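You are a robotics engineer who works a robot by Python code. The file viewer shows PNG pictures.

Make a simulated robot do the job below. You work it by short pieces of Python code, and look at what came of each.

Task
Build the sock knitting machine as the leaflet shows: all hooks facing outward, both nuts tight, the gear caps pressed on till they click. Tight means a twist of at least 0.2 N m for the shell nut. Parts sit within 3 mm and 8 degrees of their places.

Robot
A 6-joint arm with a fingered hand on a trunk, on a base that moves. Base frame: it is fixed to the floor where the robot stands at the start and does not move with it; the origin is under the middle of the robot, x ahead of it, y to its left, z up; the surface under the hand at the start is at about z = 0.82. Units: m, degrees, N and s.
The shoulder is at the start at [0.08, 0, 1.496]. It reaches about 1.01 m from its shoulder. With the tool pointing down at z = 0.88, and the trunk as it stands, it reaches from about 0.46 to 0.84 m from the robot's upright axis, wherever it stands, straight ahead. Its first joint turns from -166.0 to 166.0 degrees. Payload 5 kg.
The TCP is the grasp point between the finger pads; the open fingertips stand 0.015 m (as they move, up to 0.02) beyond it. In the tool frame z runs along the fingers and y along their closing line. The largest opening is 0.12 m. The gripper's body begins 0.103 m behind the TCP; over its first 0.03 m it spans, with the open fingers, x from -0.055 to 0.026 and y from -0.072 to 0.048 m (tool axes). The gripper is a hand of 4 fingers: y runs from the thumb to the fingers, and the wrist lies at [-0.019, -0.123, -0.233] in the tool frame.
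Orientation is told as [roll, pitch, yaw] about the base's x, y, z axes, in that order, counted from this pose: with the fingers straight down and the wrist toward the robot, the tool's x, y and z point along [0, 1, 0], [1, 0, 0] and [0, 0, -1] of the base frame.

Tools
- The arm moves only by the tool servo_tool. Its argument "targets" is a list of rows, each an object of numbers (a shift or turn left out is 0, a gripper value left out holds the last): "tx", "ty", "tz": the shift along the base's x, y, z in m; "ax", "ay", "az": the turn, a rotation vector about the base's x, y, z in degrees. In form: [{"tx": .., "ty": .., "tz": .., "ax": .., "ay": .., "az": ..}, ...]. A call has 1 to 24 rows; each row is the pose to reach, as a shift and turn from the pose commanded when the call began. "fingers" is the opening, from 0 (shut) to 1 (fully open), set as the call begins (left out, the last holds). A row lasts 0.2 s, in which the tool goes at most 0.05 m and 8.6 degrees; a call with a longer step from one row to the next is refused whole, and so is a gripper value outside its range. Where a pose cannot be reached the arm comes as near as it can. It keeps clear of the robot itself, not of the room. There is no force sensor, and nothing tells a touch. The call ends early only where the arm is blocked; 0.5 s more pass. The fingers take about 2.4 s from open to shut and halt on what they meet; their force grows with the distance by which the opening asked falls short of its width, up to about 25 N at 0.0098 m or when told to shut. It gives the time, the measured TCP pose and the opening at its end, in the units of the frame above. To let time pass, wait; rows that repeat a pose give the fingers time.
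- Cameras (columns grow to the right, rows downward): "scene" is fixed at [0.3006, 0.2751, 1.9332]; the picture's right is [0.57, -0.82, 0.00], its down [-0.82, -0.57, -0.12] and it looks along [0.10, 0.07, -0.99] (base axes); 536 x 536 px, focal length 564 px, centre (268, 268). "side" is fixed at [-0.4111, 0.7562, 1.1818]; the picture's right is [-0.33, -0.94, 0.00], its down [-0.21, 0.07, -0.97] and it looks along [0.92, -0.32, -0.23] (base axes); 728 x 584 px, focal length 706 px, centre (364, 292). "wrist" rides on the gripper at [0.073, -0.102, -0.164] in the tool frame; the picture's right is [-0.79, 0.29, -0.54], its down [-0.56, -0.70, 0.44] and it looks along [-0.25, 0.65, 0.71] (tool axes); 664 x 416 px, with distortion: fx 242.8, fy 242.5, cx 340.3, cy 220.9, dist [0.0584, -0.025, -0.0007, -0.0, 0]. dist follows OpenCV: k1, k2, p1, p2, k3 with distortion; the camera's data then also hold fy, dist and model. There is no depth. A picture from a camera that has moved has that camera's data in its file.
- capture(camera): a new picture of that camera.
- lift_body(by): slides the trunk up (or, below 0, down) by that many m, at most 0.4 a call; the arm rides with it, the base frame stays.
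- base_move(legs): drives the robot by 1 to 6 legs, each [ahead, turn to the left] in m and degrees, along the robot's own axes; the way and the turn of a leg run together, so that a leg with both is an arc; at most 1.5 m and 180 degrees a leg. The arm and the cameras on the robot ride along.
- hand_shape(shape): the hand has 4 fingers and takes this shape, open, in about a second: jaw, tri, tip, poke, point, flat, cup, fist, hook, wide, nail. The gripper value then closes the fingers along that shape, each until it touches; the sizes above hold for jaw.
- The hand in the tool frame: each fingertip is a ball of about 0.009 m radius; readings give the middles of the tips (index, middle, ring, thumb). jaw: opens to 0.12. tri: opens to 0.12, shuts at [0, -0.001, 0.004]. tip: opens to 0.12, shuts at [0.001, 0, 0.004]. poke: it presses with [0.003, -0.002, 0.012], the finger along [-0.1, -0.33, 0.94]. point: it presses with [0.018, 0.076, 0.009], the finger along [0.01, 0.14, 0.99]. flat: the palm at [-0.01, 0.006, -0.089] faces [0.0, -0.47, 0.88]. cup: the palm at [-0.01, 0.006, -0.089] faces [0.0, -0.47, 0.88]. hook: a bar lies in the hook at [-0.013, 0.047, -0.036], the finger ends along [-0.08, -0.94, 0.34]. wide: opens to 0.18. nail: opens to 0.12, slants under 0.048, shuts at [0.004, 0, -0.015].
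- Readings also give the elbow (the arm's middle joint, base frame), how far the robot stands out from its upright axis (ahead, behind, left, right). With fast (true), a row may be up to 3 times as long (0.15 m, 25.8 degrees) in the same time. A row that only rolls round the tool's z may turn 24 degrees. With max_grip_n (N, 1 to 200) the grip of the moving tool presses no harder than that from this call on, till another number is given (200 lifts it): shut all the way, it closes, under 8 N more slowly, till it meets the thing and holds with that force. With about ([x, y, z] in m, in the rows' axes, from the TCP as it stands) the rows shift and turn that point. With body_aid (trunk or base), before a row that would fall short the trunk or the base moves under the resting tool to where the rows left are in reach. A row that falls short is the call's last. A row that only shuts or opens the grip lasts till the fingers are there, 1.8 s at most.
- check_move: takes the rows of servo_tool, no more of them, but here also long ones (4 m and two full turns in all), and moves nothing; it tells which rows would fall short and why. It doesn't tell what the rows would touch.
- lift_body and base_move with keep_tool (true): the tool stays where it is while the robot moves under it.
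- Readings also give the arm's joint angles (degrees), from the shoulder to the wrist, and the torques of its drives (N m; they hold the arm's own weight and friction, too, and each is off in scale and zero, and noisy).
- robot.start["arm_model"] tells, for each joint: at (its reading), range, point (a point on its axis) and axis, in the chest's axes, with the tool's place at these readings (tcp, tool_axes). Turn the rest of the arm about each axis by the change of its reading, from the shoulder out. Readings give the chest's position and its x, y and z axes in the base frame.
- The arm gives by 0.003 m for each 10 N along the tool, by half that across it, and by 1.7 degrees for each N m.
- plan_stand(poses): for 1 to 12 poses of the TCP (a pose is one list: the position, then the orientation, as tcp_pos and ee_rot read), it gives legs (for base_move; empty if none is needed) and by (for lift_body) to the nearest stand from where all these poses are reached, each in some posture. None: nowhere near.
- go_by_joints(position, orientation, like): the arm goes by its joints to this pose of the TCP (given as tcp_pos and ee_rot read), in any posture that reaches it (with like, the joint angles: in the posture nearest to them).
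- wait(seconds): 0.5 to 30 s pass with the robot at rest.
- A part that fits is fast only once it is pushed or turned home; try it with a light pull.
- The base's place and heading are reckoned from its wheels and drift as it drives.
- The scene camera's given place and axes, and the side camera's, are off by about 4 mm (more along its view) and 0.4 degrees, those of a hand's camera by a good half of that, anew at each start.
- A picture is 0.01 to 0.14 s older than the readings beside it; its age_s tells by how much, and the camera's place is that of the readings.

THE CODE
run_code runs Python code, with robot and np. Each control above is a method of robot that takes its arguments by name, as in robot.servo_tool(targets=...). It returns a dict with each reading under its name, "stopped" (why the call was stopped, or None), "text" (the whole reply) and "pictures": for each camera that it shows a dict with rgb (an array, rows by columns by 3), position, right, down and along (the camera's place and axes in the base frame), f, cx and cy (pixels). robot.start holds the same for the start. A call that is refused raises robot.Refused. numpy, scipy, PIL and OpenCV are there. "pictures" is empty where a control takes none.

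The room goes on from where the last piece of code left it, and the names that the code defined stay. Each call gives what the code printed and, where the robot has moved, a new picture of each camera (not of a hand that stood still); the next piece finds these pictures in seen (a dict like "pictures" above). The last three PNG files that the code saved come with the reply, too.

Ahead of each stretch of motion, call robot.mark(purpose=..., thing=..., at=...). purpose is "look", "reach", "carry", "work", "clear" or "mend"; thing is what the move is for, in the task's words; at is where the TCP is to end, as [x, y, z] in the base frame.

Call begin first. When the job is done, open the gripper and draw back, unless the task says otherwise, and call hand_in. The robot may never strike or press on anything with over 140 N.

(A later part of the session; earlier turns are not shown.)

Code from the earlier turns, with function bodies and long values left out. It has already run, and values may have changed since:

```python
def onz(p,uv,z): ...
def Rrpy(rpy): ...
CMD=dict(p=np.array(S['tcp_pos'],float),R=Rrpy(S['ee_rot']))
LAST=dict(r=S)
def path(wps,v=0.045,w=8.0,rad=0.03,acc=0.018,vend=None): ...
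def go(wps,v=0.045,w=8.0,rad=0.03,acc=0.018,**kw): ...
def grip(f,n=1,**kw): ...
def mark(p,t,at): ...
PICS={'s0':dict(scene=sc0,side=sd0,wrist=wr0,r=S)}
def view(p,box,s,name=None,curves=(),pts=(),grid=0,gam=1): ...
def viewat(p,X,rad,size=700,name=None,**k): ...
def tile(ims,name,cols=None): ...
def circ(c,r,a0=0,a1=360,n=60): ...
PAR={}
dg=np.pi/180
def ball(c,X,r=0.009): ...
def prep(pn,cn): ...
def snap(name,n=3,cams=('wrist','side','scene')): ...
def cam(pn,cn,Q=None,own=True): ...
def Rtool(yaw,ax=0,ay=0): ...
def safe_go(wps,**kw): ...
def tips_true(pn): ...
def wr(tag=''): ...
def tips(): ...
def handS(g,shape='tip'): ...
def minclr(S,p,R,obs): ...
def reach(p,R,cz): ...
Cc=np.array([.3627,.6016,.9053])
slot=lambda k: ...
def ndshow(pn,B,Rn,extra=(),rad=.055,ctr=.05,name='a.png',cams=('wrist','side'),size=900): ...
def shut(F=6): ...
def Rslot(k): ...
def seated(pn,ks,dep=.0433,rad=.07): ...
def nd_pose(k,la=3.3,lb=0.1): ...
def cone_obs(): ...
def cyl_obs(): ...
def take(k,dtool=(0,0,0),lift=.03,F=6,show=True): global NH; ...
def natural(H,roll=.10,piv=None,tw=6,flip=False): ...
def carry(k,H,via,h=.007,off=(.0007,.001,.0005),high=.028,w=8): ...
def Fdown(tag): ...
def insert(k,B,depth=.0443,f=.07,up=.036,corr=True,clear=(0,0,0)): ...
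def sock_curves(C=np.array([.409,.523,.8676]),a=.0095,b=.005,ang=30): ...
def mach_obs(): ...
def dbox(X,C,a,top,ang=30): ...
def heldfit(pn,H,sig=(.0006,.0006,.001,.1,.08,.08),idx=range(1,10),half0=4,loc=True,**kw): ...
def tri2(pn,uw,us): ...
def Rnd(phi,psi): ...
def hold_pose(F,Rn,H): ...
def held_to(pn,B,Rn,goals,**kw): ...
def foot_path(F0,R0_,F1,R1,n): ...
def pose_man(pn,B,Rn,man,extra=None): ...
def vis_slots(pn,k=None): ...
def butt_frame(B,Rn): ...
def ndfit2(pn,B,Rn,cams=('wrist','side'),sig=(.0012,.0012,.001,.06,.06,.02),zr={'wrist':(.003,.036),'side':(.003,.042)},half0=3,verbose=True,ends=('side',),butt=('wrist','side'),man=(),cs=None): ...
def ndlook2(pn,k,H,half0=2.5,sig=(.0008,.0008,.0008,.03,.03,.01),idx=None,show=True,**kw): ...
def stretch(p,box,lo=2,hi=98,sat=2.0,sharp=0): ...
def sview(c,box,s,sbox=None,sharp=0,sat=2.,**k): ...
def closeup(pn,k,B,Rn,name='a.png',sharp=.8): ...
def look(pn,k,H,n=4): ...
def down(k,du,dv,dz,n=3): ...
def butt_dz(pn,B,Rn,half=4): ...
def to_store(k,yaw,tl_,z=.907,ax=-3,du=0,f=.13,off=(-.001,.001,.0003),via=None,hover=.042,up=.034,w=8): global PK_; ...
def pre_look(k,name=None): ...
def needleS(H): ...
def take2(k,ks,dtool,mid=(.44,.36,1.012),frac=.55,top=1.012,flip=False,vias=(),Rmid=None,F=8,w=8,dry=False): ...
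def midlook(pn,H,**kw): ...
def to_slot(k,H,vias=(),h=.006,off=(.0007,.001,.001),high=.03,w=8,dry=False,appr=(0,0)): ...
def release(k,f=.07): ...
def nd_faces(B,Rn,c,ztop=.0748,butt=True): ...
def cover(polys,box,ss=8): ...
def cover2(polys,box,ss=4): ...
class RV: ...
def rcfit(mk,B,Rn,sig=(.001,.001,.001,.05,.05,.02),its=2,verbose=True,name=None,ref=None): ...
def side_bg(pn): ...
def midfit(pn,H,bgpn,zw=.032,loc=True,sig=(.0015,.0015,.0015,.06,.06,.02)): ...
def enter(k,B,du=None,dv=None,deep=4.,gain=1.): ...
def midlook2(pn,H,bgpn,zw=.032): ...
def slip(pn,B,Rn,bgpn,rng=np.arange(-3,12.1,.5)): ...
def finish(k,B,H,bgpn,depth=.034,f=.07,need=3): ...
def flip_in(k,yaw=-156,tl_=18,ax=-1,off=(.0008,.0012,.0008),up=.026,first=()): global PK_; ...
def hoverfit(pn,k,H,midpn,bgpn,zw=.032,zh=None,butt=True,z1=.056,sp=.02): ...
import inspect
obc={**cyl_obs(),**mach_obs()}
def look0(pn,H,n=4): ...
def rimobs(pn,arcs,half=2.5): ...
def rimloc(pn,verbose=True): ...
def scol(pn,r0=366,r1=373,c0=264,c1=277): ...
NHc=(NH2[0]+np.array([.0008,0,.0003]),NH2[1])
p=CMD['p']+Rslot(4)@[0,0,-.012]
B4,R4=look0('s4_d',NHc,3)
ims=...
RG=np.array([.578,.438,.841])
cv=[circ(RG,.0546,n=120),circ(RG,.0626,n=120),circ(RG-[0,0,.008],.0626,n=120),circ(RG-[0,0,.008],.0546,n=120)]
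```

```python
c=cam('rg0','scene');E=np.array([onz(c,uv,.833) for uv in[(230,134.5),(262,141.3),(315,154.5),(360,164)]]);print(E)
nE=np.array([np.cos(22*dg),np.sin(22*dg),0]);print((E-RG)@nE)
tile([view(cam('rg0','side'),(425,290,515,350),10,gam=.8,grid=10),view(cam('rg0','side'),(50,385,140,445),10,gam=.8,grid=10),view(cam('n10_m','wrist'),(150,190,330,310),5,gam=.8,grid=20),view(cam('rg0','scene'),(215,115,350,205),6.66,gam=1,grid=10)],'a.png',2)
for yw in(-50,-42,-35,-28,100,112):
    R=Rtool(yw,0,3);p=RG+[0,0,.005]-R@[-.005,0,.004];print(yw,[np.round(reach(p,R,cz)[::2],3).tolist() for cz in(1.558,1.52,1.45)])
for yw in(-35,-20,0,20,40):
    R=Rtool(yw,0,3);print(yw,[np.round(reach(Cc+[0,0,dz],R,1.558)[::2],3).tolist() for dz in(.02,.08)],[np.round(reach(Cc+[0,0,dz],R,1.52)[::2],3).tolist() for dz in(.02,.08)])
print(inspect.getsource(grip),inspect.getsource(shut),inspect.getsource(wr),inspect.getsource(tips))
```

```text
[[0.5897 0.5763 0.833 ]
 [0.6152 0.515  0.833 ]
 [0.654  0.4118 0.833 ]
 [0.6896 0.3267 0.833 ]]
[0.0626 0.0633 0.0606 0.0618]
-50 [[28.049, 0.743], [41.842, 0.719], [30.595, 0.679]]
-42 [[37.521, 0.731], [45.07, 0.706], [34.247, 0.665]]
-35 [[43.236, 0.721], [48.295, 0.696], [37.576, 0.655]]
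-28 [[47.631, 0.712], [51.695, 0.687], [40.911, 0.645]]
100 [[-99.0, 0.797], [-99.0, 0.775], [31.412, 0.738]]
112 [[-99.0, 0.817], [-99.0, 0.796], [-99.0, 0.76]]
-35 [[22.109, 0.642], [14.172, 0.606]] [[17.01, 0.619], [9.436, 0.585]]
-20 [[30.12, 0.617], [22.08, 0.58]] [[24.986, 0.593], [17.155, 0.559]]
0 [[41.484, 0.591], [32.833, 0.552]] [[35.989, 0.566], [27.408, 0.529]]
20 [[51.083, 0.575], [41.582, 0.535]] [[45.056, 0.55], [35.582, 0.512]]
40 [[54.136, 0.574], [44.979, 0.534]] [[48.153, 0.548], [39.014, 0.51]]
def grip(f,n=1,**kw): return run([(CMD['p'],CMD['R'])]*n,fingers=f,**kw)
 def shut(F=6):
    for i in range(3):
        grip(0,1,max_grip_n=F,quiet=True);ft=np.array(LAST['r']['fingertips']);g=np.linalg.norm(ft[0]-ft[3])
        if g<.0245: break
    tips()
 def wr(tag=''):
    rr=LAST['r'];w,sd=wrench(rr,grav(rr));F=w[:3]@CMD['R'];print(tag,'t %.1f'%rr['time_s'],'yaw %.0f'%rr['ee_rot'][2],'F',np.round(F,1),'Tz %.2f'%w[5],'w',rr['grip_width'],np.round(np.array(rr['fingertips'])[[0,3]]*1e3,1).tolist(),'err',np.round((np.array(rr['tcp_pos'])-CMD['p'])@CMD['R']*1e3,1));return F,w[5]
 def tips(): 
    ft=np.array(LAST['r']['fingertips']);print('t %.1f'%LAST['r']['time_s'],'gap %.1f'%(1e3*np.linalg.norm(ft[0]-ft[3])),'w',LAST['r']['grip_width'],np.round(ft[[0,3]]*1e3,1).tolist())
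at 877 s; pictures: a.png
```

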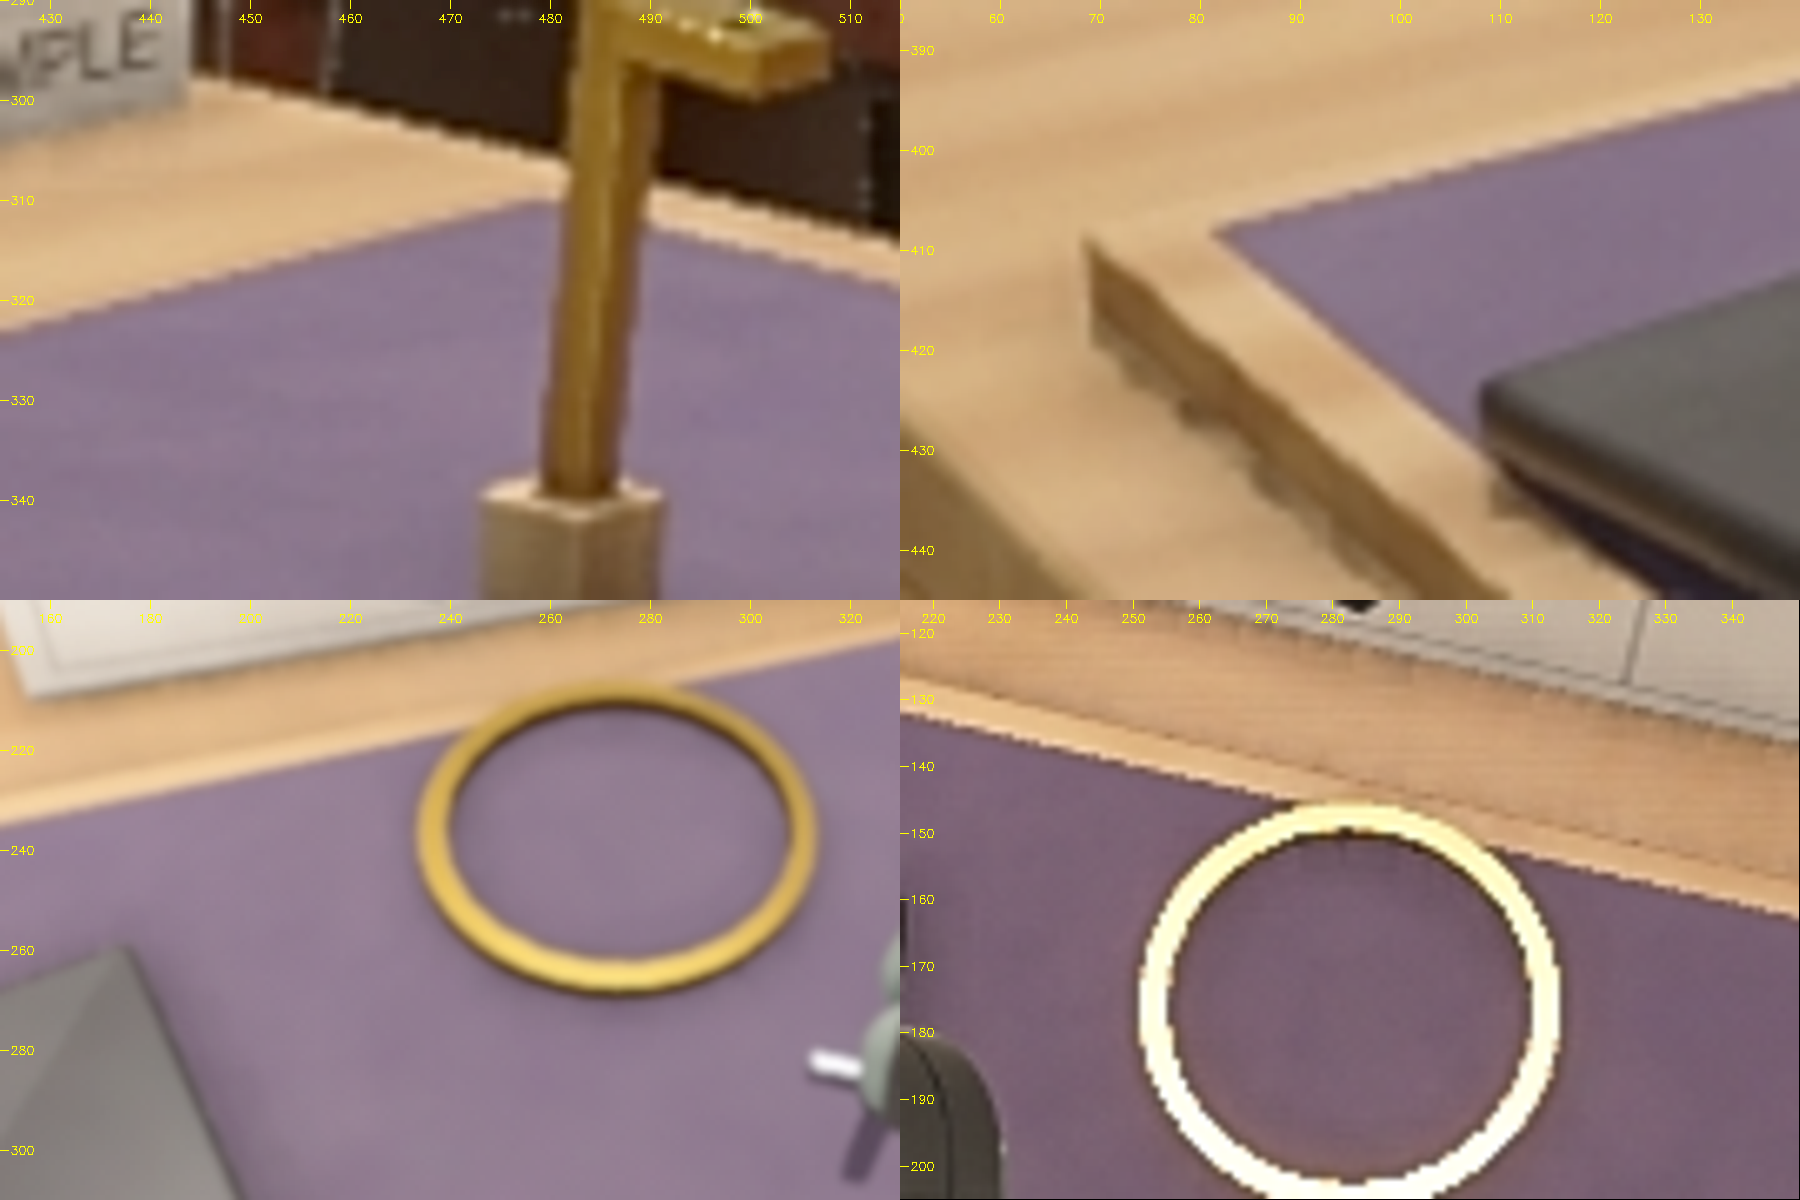

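```python
Rg=Rtool(-28,0,3);pg=np.r_[RG[:2],.833+.0095]-Rg@[-.005,0,.004]
tg=pg+[.0005,.0015,.034]
wps=[(CMD['p']+[0,0,.03],CMD['R'],.02),(np.array([.47,.52,.985]),Rtool(18,0,10)),(tg+[-.005,.005,.025],Rtool(-24,0,3)),(tg,Rg,.02)]
pl=path(wps,rad=.03);print([minclr(handS(28),p_,R_,cyl_obs())[1] for p_,R_ in pl])
mark('reach','brass ring',pg);safe_go(wps,rad=.03)
LAST['r']=robot.hand_shape(shape='wide');print(LAST['r']['grip_width'],np.round(np.array(LAST['r']['fingertips'])*1e3,1).tolist())
snap('rg_hov',3);prep('rg_hov','wrist')
cv=[circ(RG,.054,n=120),circ(RG,.063,n=120),circ(RG-[0,0,.008],.063,n=120)]
def tipshow(pn,ctr,rad,curves,name='a.png',cams=('wrist','side'),size=900):
    T=tips_true(pn);tile([viewat(cam(pn,cn),ctr,rad,size,gam=.75,grid=10,curves=list(curves)+[ball(cam(pn,cn),t) for t in T]) for cn in cams],name)
tipshow('rg_hov',RG+[0,0,.02],.13,cv)
```

```text
[17, 31, 31, 30, 26, 24, 30, 42, 57, 75, 90, 107, 122, 138, 137, 132, 128]
t 880.6 tcp [0.5809, 0.4419, 0.88] [2.8, 0.1, -28.3] err mm [ 0.2 -1.8 -0.8] deg [-0.13  0.18 -0.3 ] w 0.0078 stop None
   q [-12.2, 23.8, 0.0, 57.6, -33.4, -62.1, 69.8] tq [-0.93, 20.23, 0.98, 10.35, -1.16, 0.41, 0.11] chest [-0.0791, 0.1867, 1.558]
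0.1721 [[6.4, 96.0, -16.7], [-14.0, 95.7, -16.8], [-36.8, 92.8, -18.4], [-3.2, -99.8, -17.4]]
at 882 s; pictures: scene, wrist, side, a.png
```

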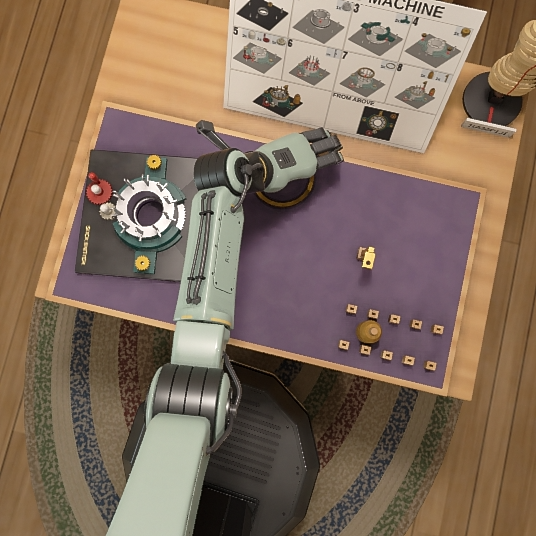

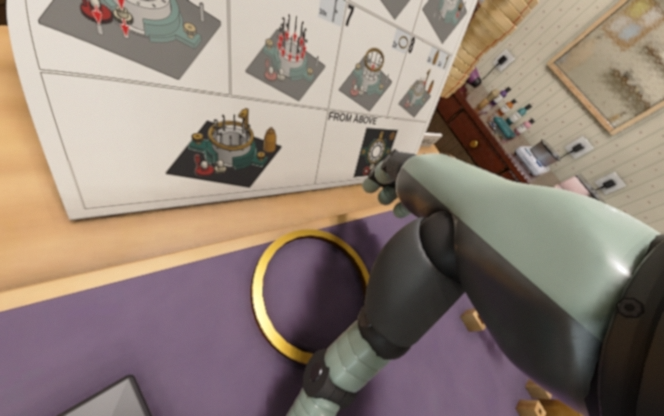

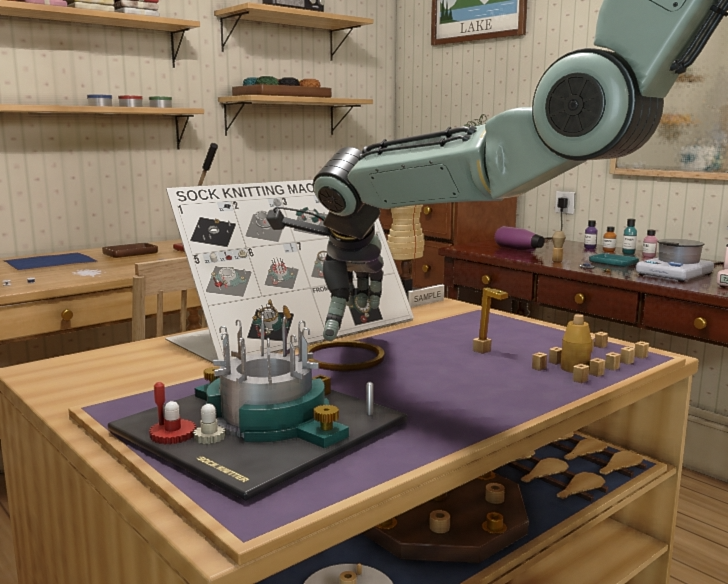

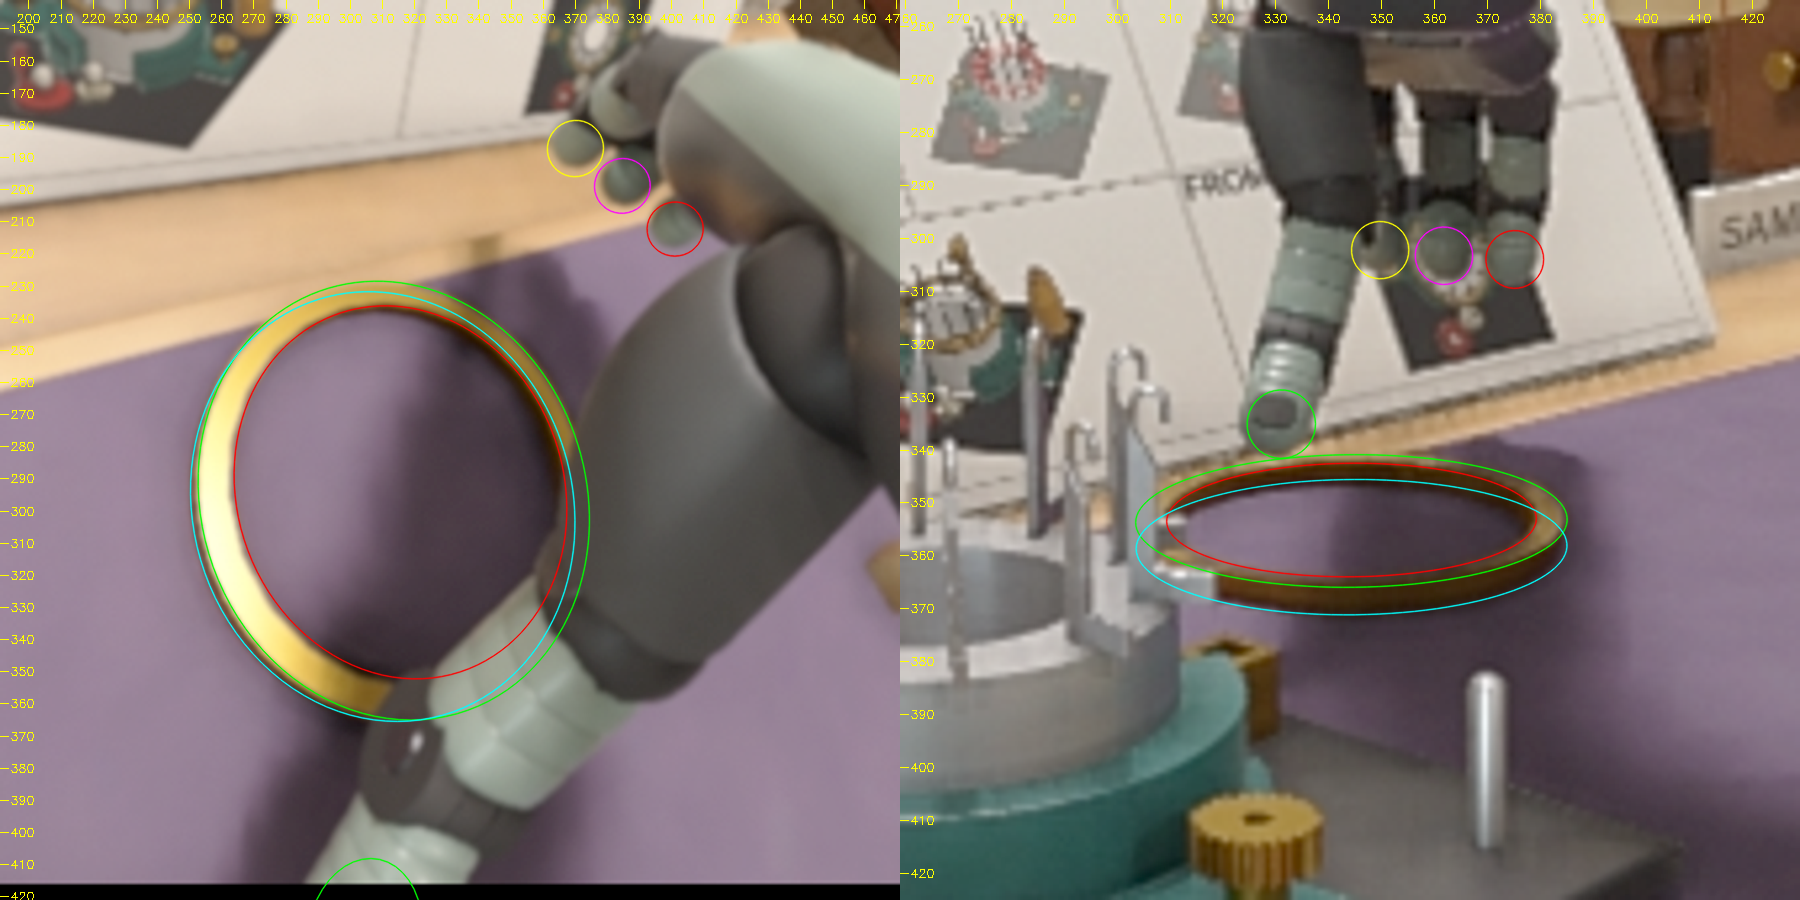

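```python
go([(CMD['p']+[0,0,-.026],None,.008)],fingers=.78,max_grip_n=20)
print(LAST['r']['grip_width'],np.round(np.array(LAST['r']['fingertips'])*1e3,1).tolist())
snap('rg_hov2',3);prep('rg_hov2','wrist');T=tips_true('rg_hov2');print('tips r,z',np.round(np.linalg.norm((T-RG)[:,:2],axis=1)*1e3,1),np.round((T[:,2]-.833)*1e3,1))
tipshow('rg_hov2',RG+[0,0,.02],.11,cv)
c=cam('rg_hov','wrist');tile([view(c,(160,95,290,195),7,gam=.9,grid=50),view(c,(325,25,455,125),7,gam=.9,grid=50)],'b.png')
```

```text
t 882.9 tcp [0.5804, 0.4422, 0.8543] [2.8, 0.1, -28.3] err mm [-0.3 -1.5 -0.5] deg [-0.13  0.18 -0.3 ] w 0.1474 stop None
   q [-12.3, 25.4, 0.0, 50.3, -35.4, -57.4, 73.5] tq [-0.33, 21.05, 0.61, 10.06, -1.11, 0.4, 0.13] chest [-0.0792, 0.1866, 1.558]
0.1474 [[7.6, 79.1, -2.6], [-13.6, 79.4, -2.4], [-35.7, 80.2, -6.2], [-0.6, -85.1, -6.5]]
tips r,z [80.3 80.7 87.3 84.5] [22.8 21.6 24.3 26.7]
at 883 s; pictures: scene, wrist, side, a.png, b.png
```

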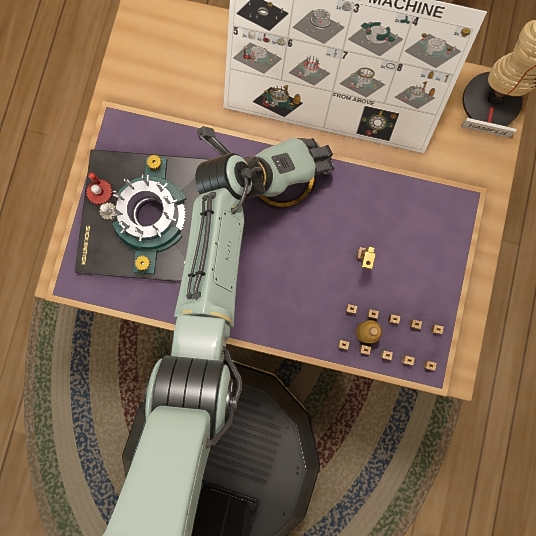

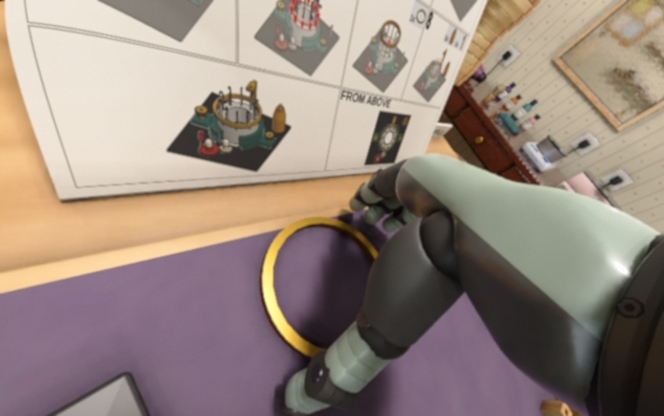

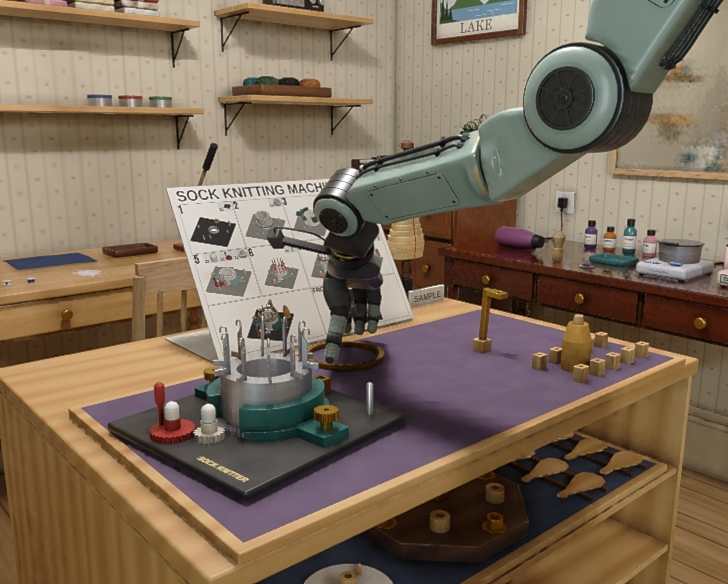

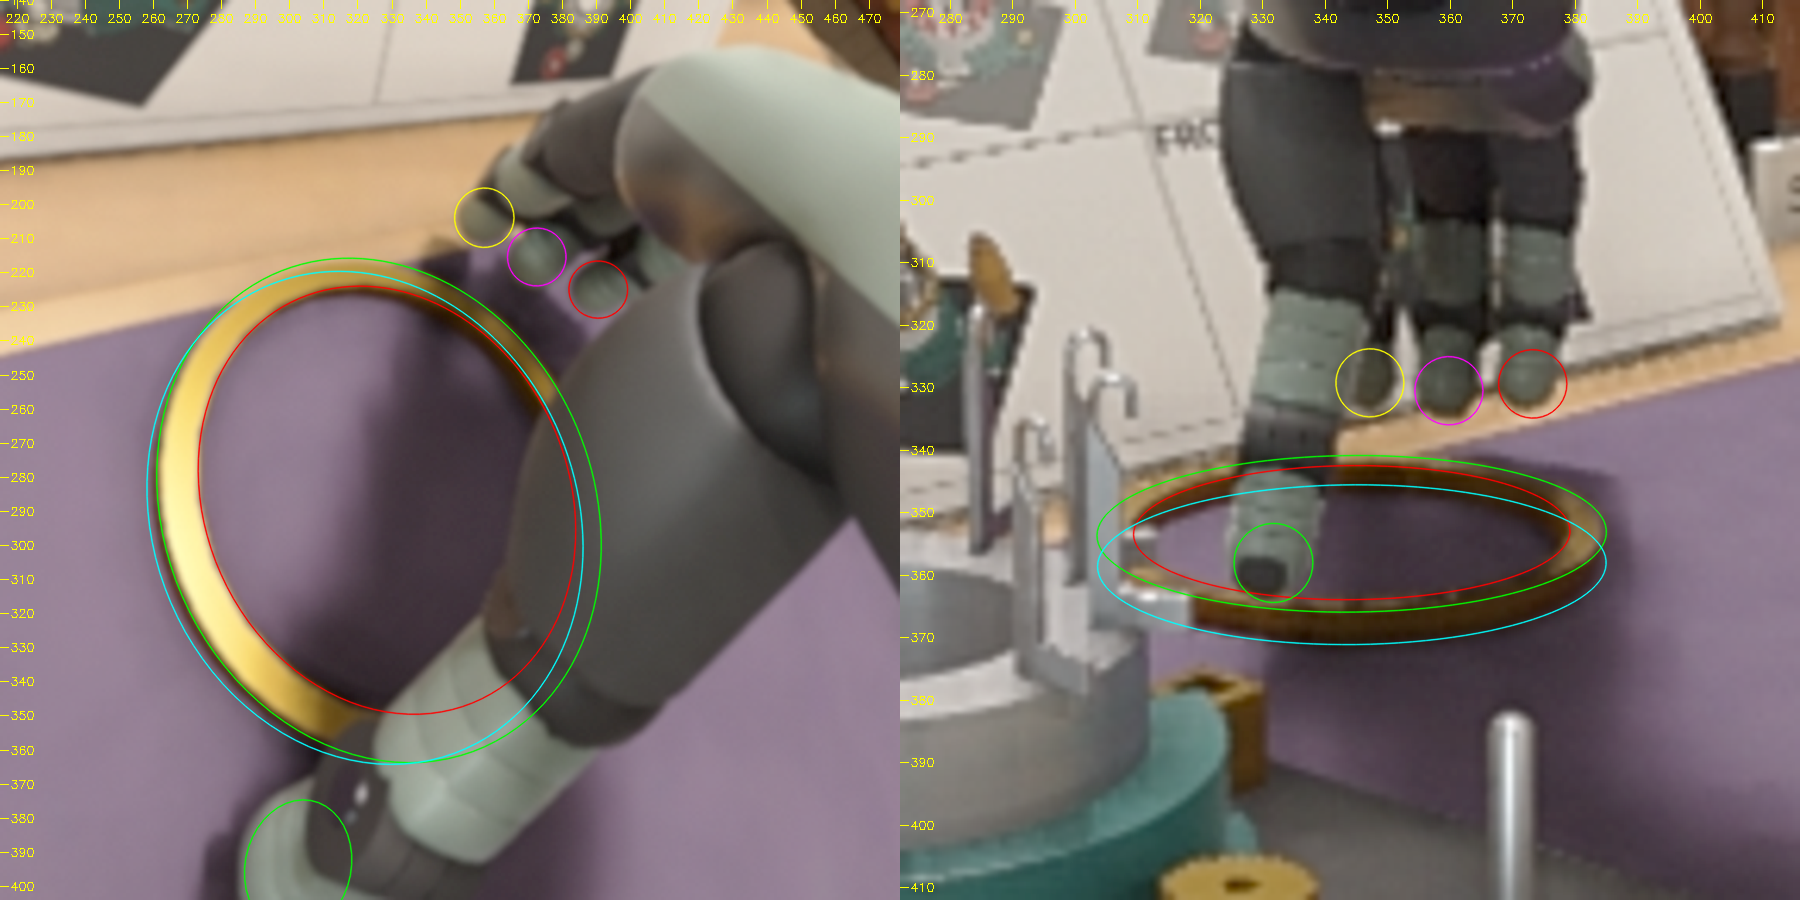

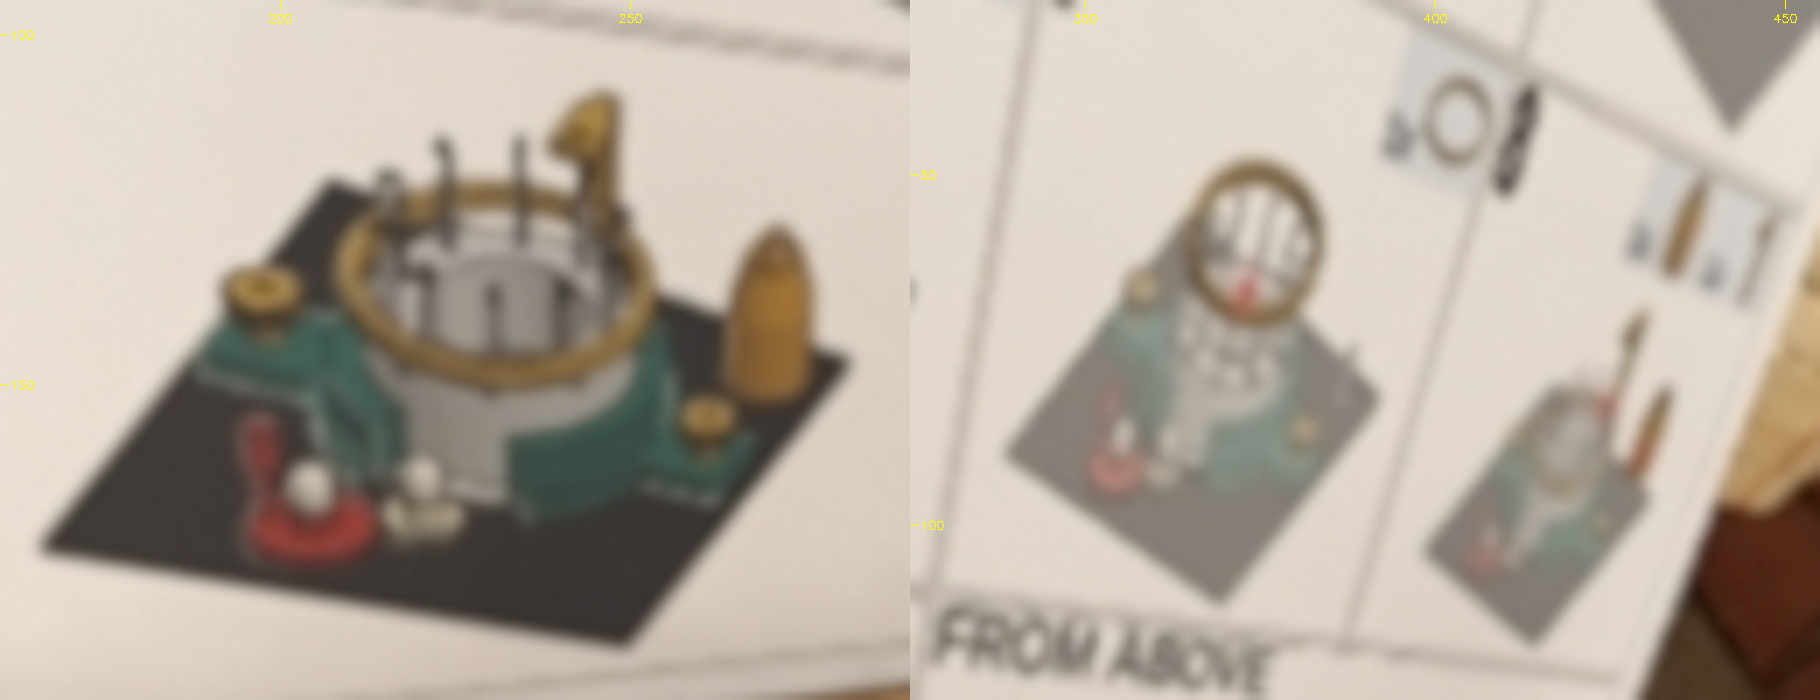

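```python
Rg=Rtool(-28,-1.3,3.5);y_=Rg[:,1]
go([(CMD['p']+[0,0,-.0065]+y_*.0017,Rg,.003)],fingers=.70)
print(LAST['r']['grip_width'],np.round(np.array(LAST['r']['fingertips'])*1e3,1).tolist())
snap('rg_pre',3);prep('rg_pre','wrist');T=tips_true('rg_pre');print('tips r,z',np.round(np.linalg.norm((T-RG)[:,:2],axis=1)*1e3,1),np.round((T[:,2]-.833)*1e3,1),'angles',np.round(np.degrees(np.arctan2(*(T-RG)[:,[1,0]].T))))
tipshow('rg_pre',RG+[0,0,.01],.095,cv);wr()
```

```text
t 884.1 tcp [0.5807, 0.4414, 0.8472] [3.5, -0.8, -28.3] err mm [-1.5 -1.5 -1.1] deg [ 0.24  0.44 -0.26] w 0.1297 stop None
   q [-12.3, 25.6, 0.0, 48.5, -36.9, -55.4, 75.6] tq [-0.33, 20.86, 1.05, 10.4, -1.06, 0.41, 0.18] chest [-0.0794, 0.1865, 1.558]
0.1297 [[8.4, 70.3, 2.8], [-13.5, 71.0, 3.1], [-36.0, 73.1, -1.7], [0.4, -71.7, 0.4]]
tips r,z [72.5 72.7 80.8 70.7] [13.  11.4 14.9 13.2] angles [-18. -36. -52. 148.]
 t 884.1 yaw -28 F [-0.3 -0.3 -1.3] Tz -0.02 w 0.1297 [[8.4, 70.3, 2.8], [0.4, -71.7, 0.4]] err [-2.1 -0.7  1. ]
at 884 s; pictures: scene, wrist, side, a.png
```

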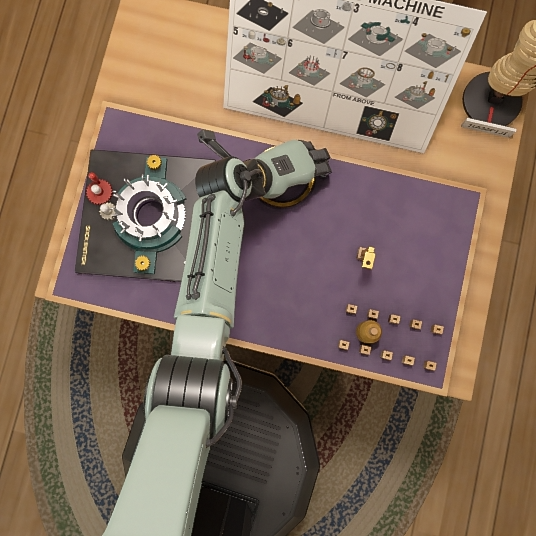

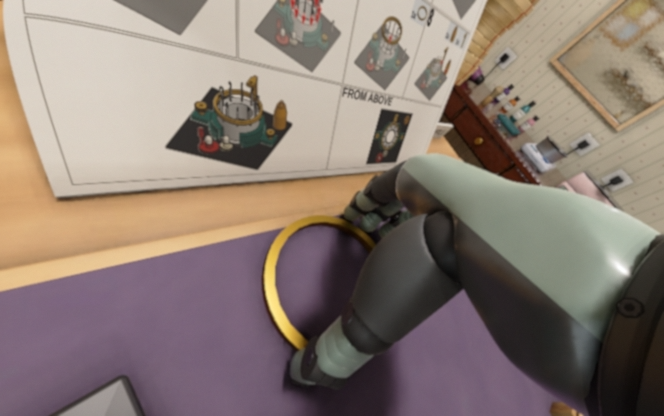

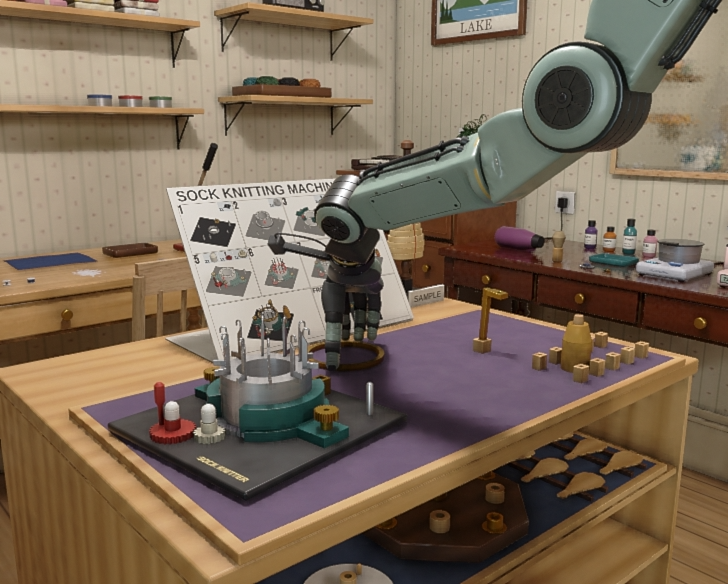

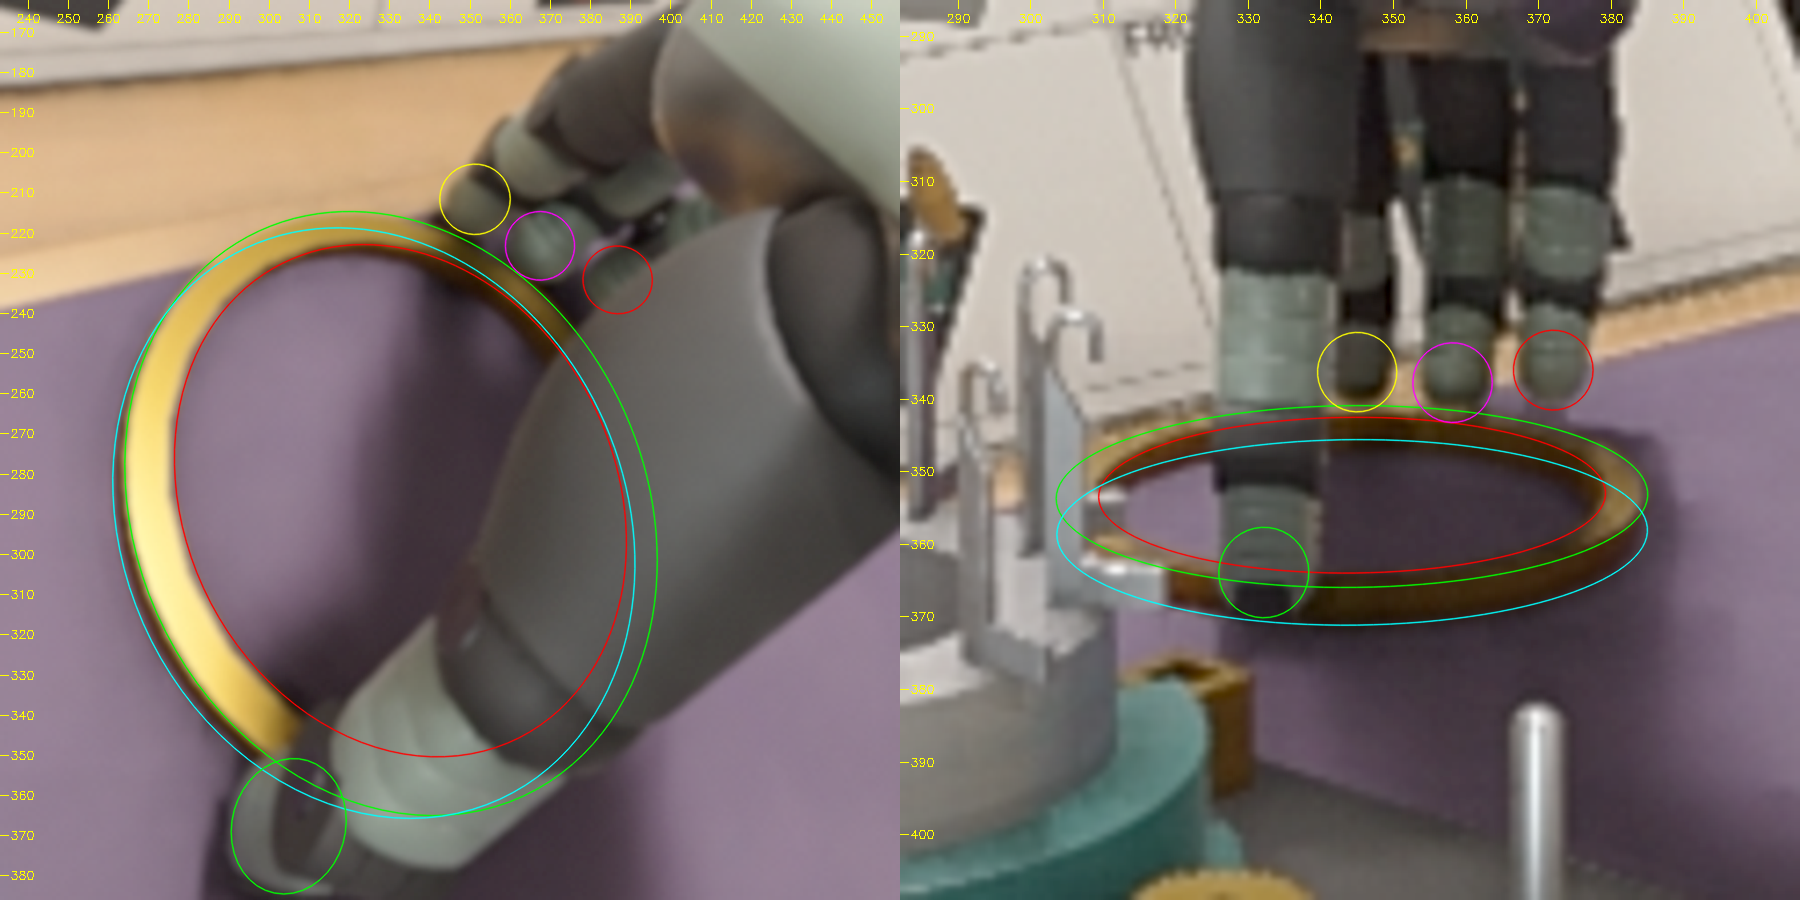

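```python
go([(CMD['p']+[0,0,-.0046]-y_*.0012,None,.002)],fingers=.725)
print(LAST['r']['grip_width'],np.round(np.array(LAST['r']['fingertips'])*1e3,1).tolist())
snap('rg_pre2',3);prep('rg_pre2','wrist');T=tips_true('rg_pre2');print('tips r,z',np.round(np.linalg.norm((T-RG)[:,:2],axis=1)*1e3,1),np.round((T[:,2]-.833)*1e3,1))
tipshow('rg_pre2',RG+[0,0,.01],.095,cv);wr()
```

```text
t 885.3 tcp [0.581, 0.4413, 0.8432] [3.3, -1.2, -28.2] err mm [-0.2 -2.2 -0.5] deg [-0.13  0.18 -0.16] w 0.1296 stop None
   q [-12.6, 25.9, 0.0, 47.1, -37.9, -54.6, 76.7] tq [-0.21, 19.83, 0.92, 9.21, -1.04, 0.31, 0.2] chest [-0.0797, 0.1866, 1.558]
0.1296 [[7.7, 74.0, 1.2], [-13.9, 73.9, 1.9], [-36.2, 74.8, -2.4], [0.0, -76.0, 0.0]]
tips r,z [75.8 75.4 82.1 75.3] [11.   9.1 12.1  8.6]
 t 885.3 yaw -28 F [-0.1  0.5  1.5] Tz -0.07 w 0.1296 [[7.7, 74.0, 1.2], [0.0, -76.0, 0.0]] err [-2.   0.9  0.4]
at 885 s; pictures: scene, wrist, side, a.png
```

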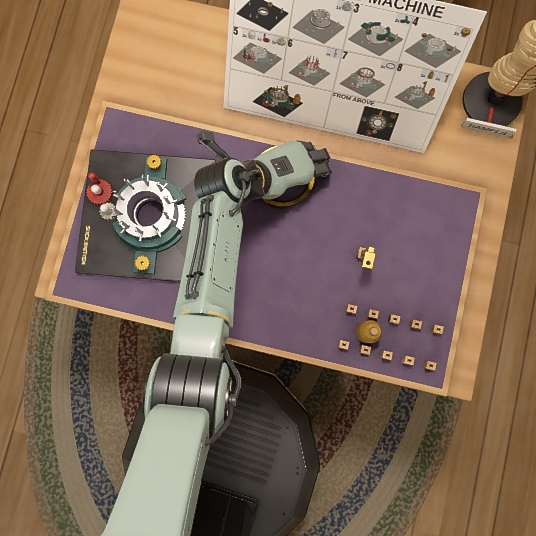

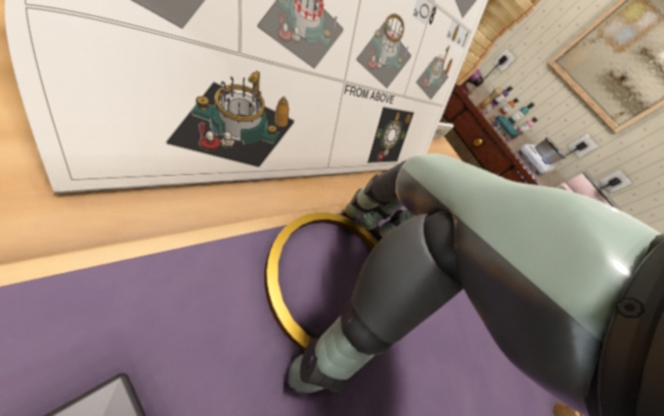

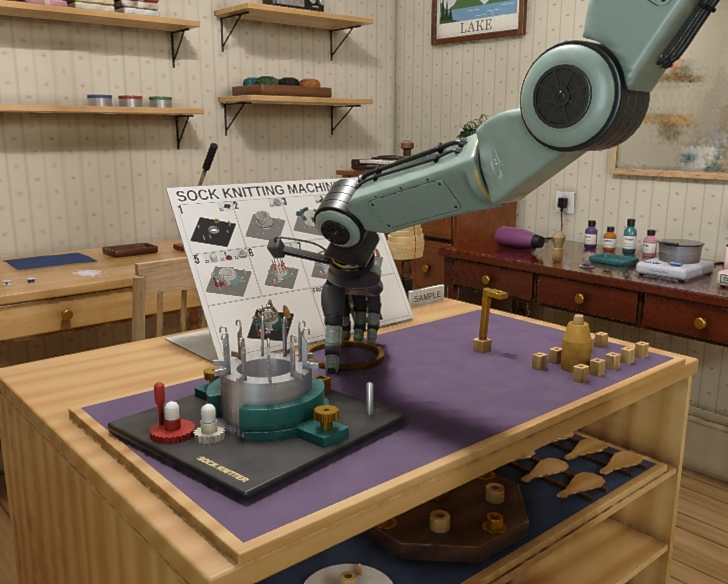

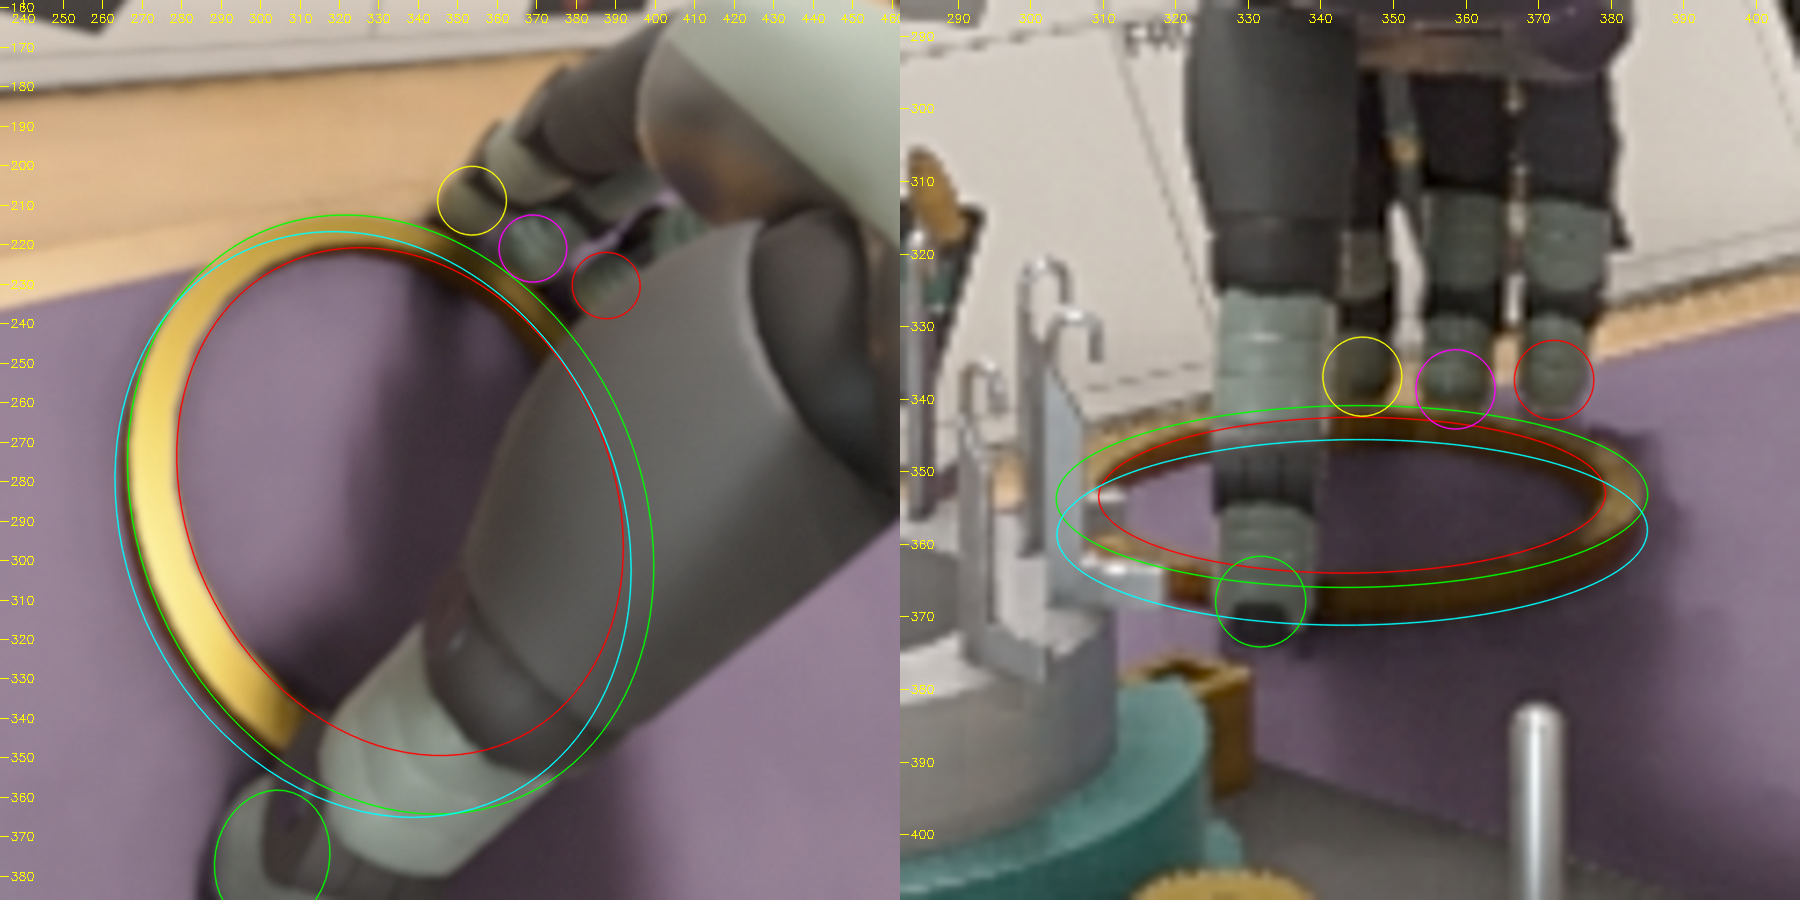

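```python
grip(.56,1,max_grip_n=8,quiet=True)
print(LAST['r']['time_s'],LAST['r']['grip_width'],np.round(np.array(LAST['r']['fingertips'])*1e3,1).tolist())
snap('rg_g',3);prep('rg_g','wrist');T=tips_true('rg_g');print('tips r,z',np.round(np.linalg.norm((T-RG)[:,:2],axis=1)*1e3,1),np.round((T[:,2]-.833)*1e3,1))
tipshow('rg_g',RG+[0,0,.01],.095,cv);wr()
```

```text
886.2 0.1178 [[7.2, 67.1, 3.6], [-14.7, 69.0, 4.1], [-35.6, 65.6, 1.0], [-0.2, -69.8, 2.0]]
tips r,z [69.4 71.1 73.8 68.6] [11.2  9.5 11.2  9.2]
 t 886.2 yaw -28 F [-0.2  2.   5.2] Tz 0.04 w 0.1178 [[7.2, 67.1, 3.6], [-0.2, -69.8, 2.0]] err [-1.   0.8 -2.3]
at 886 s; pictures: scene, wrist, side, a.png
```

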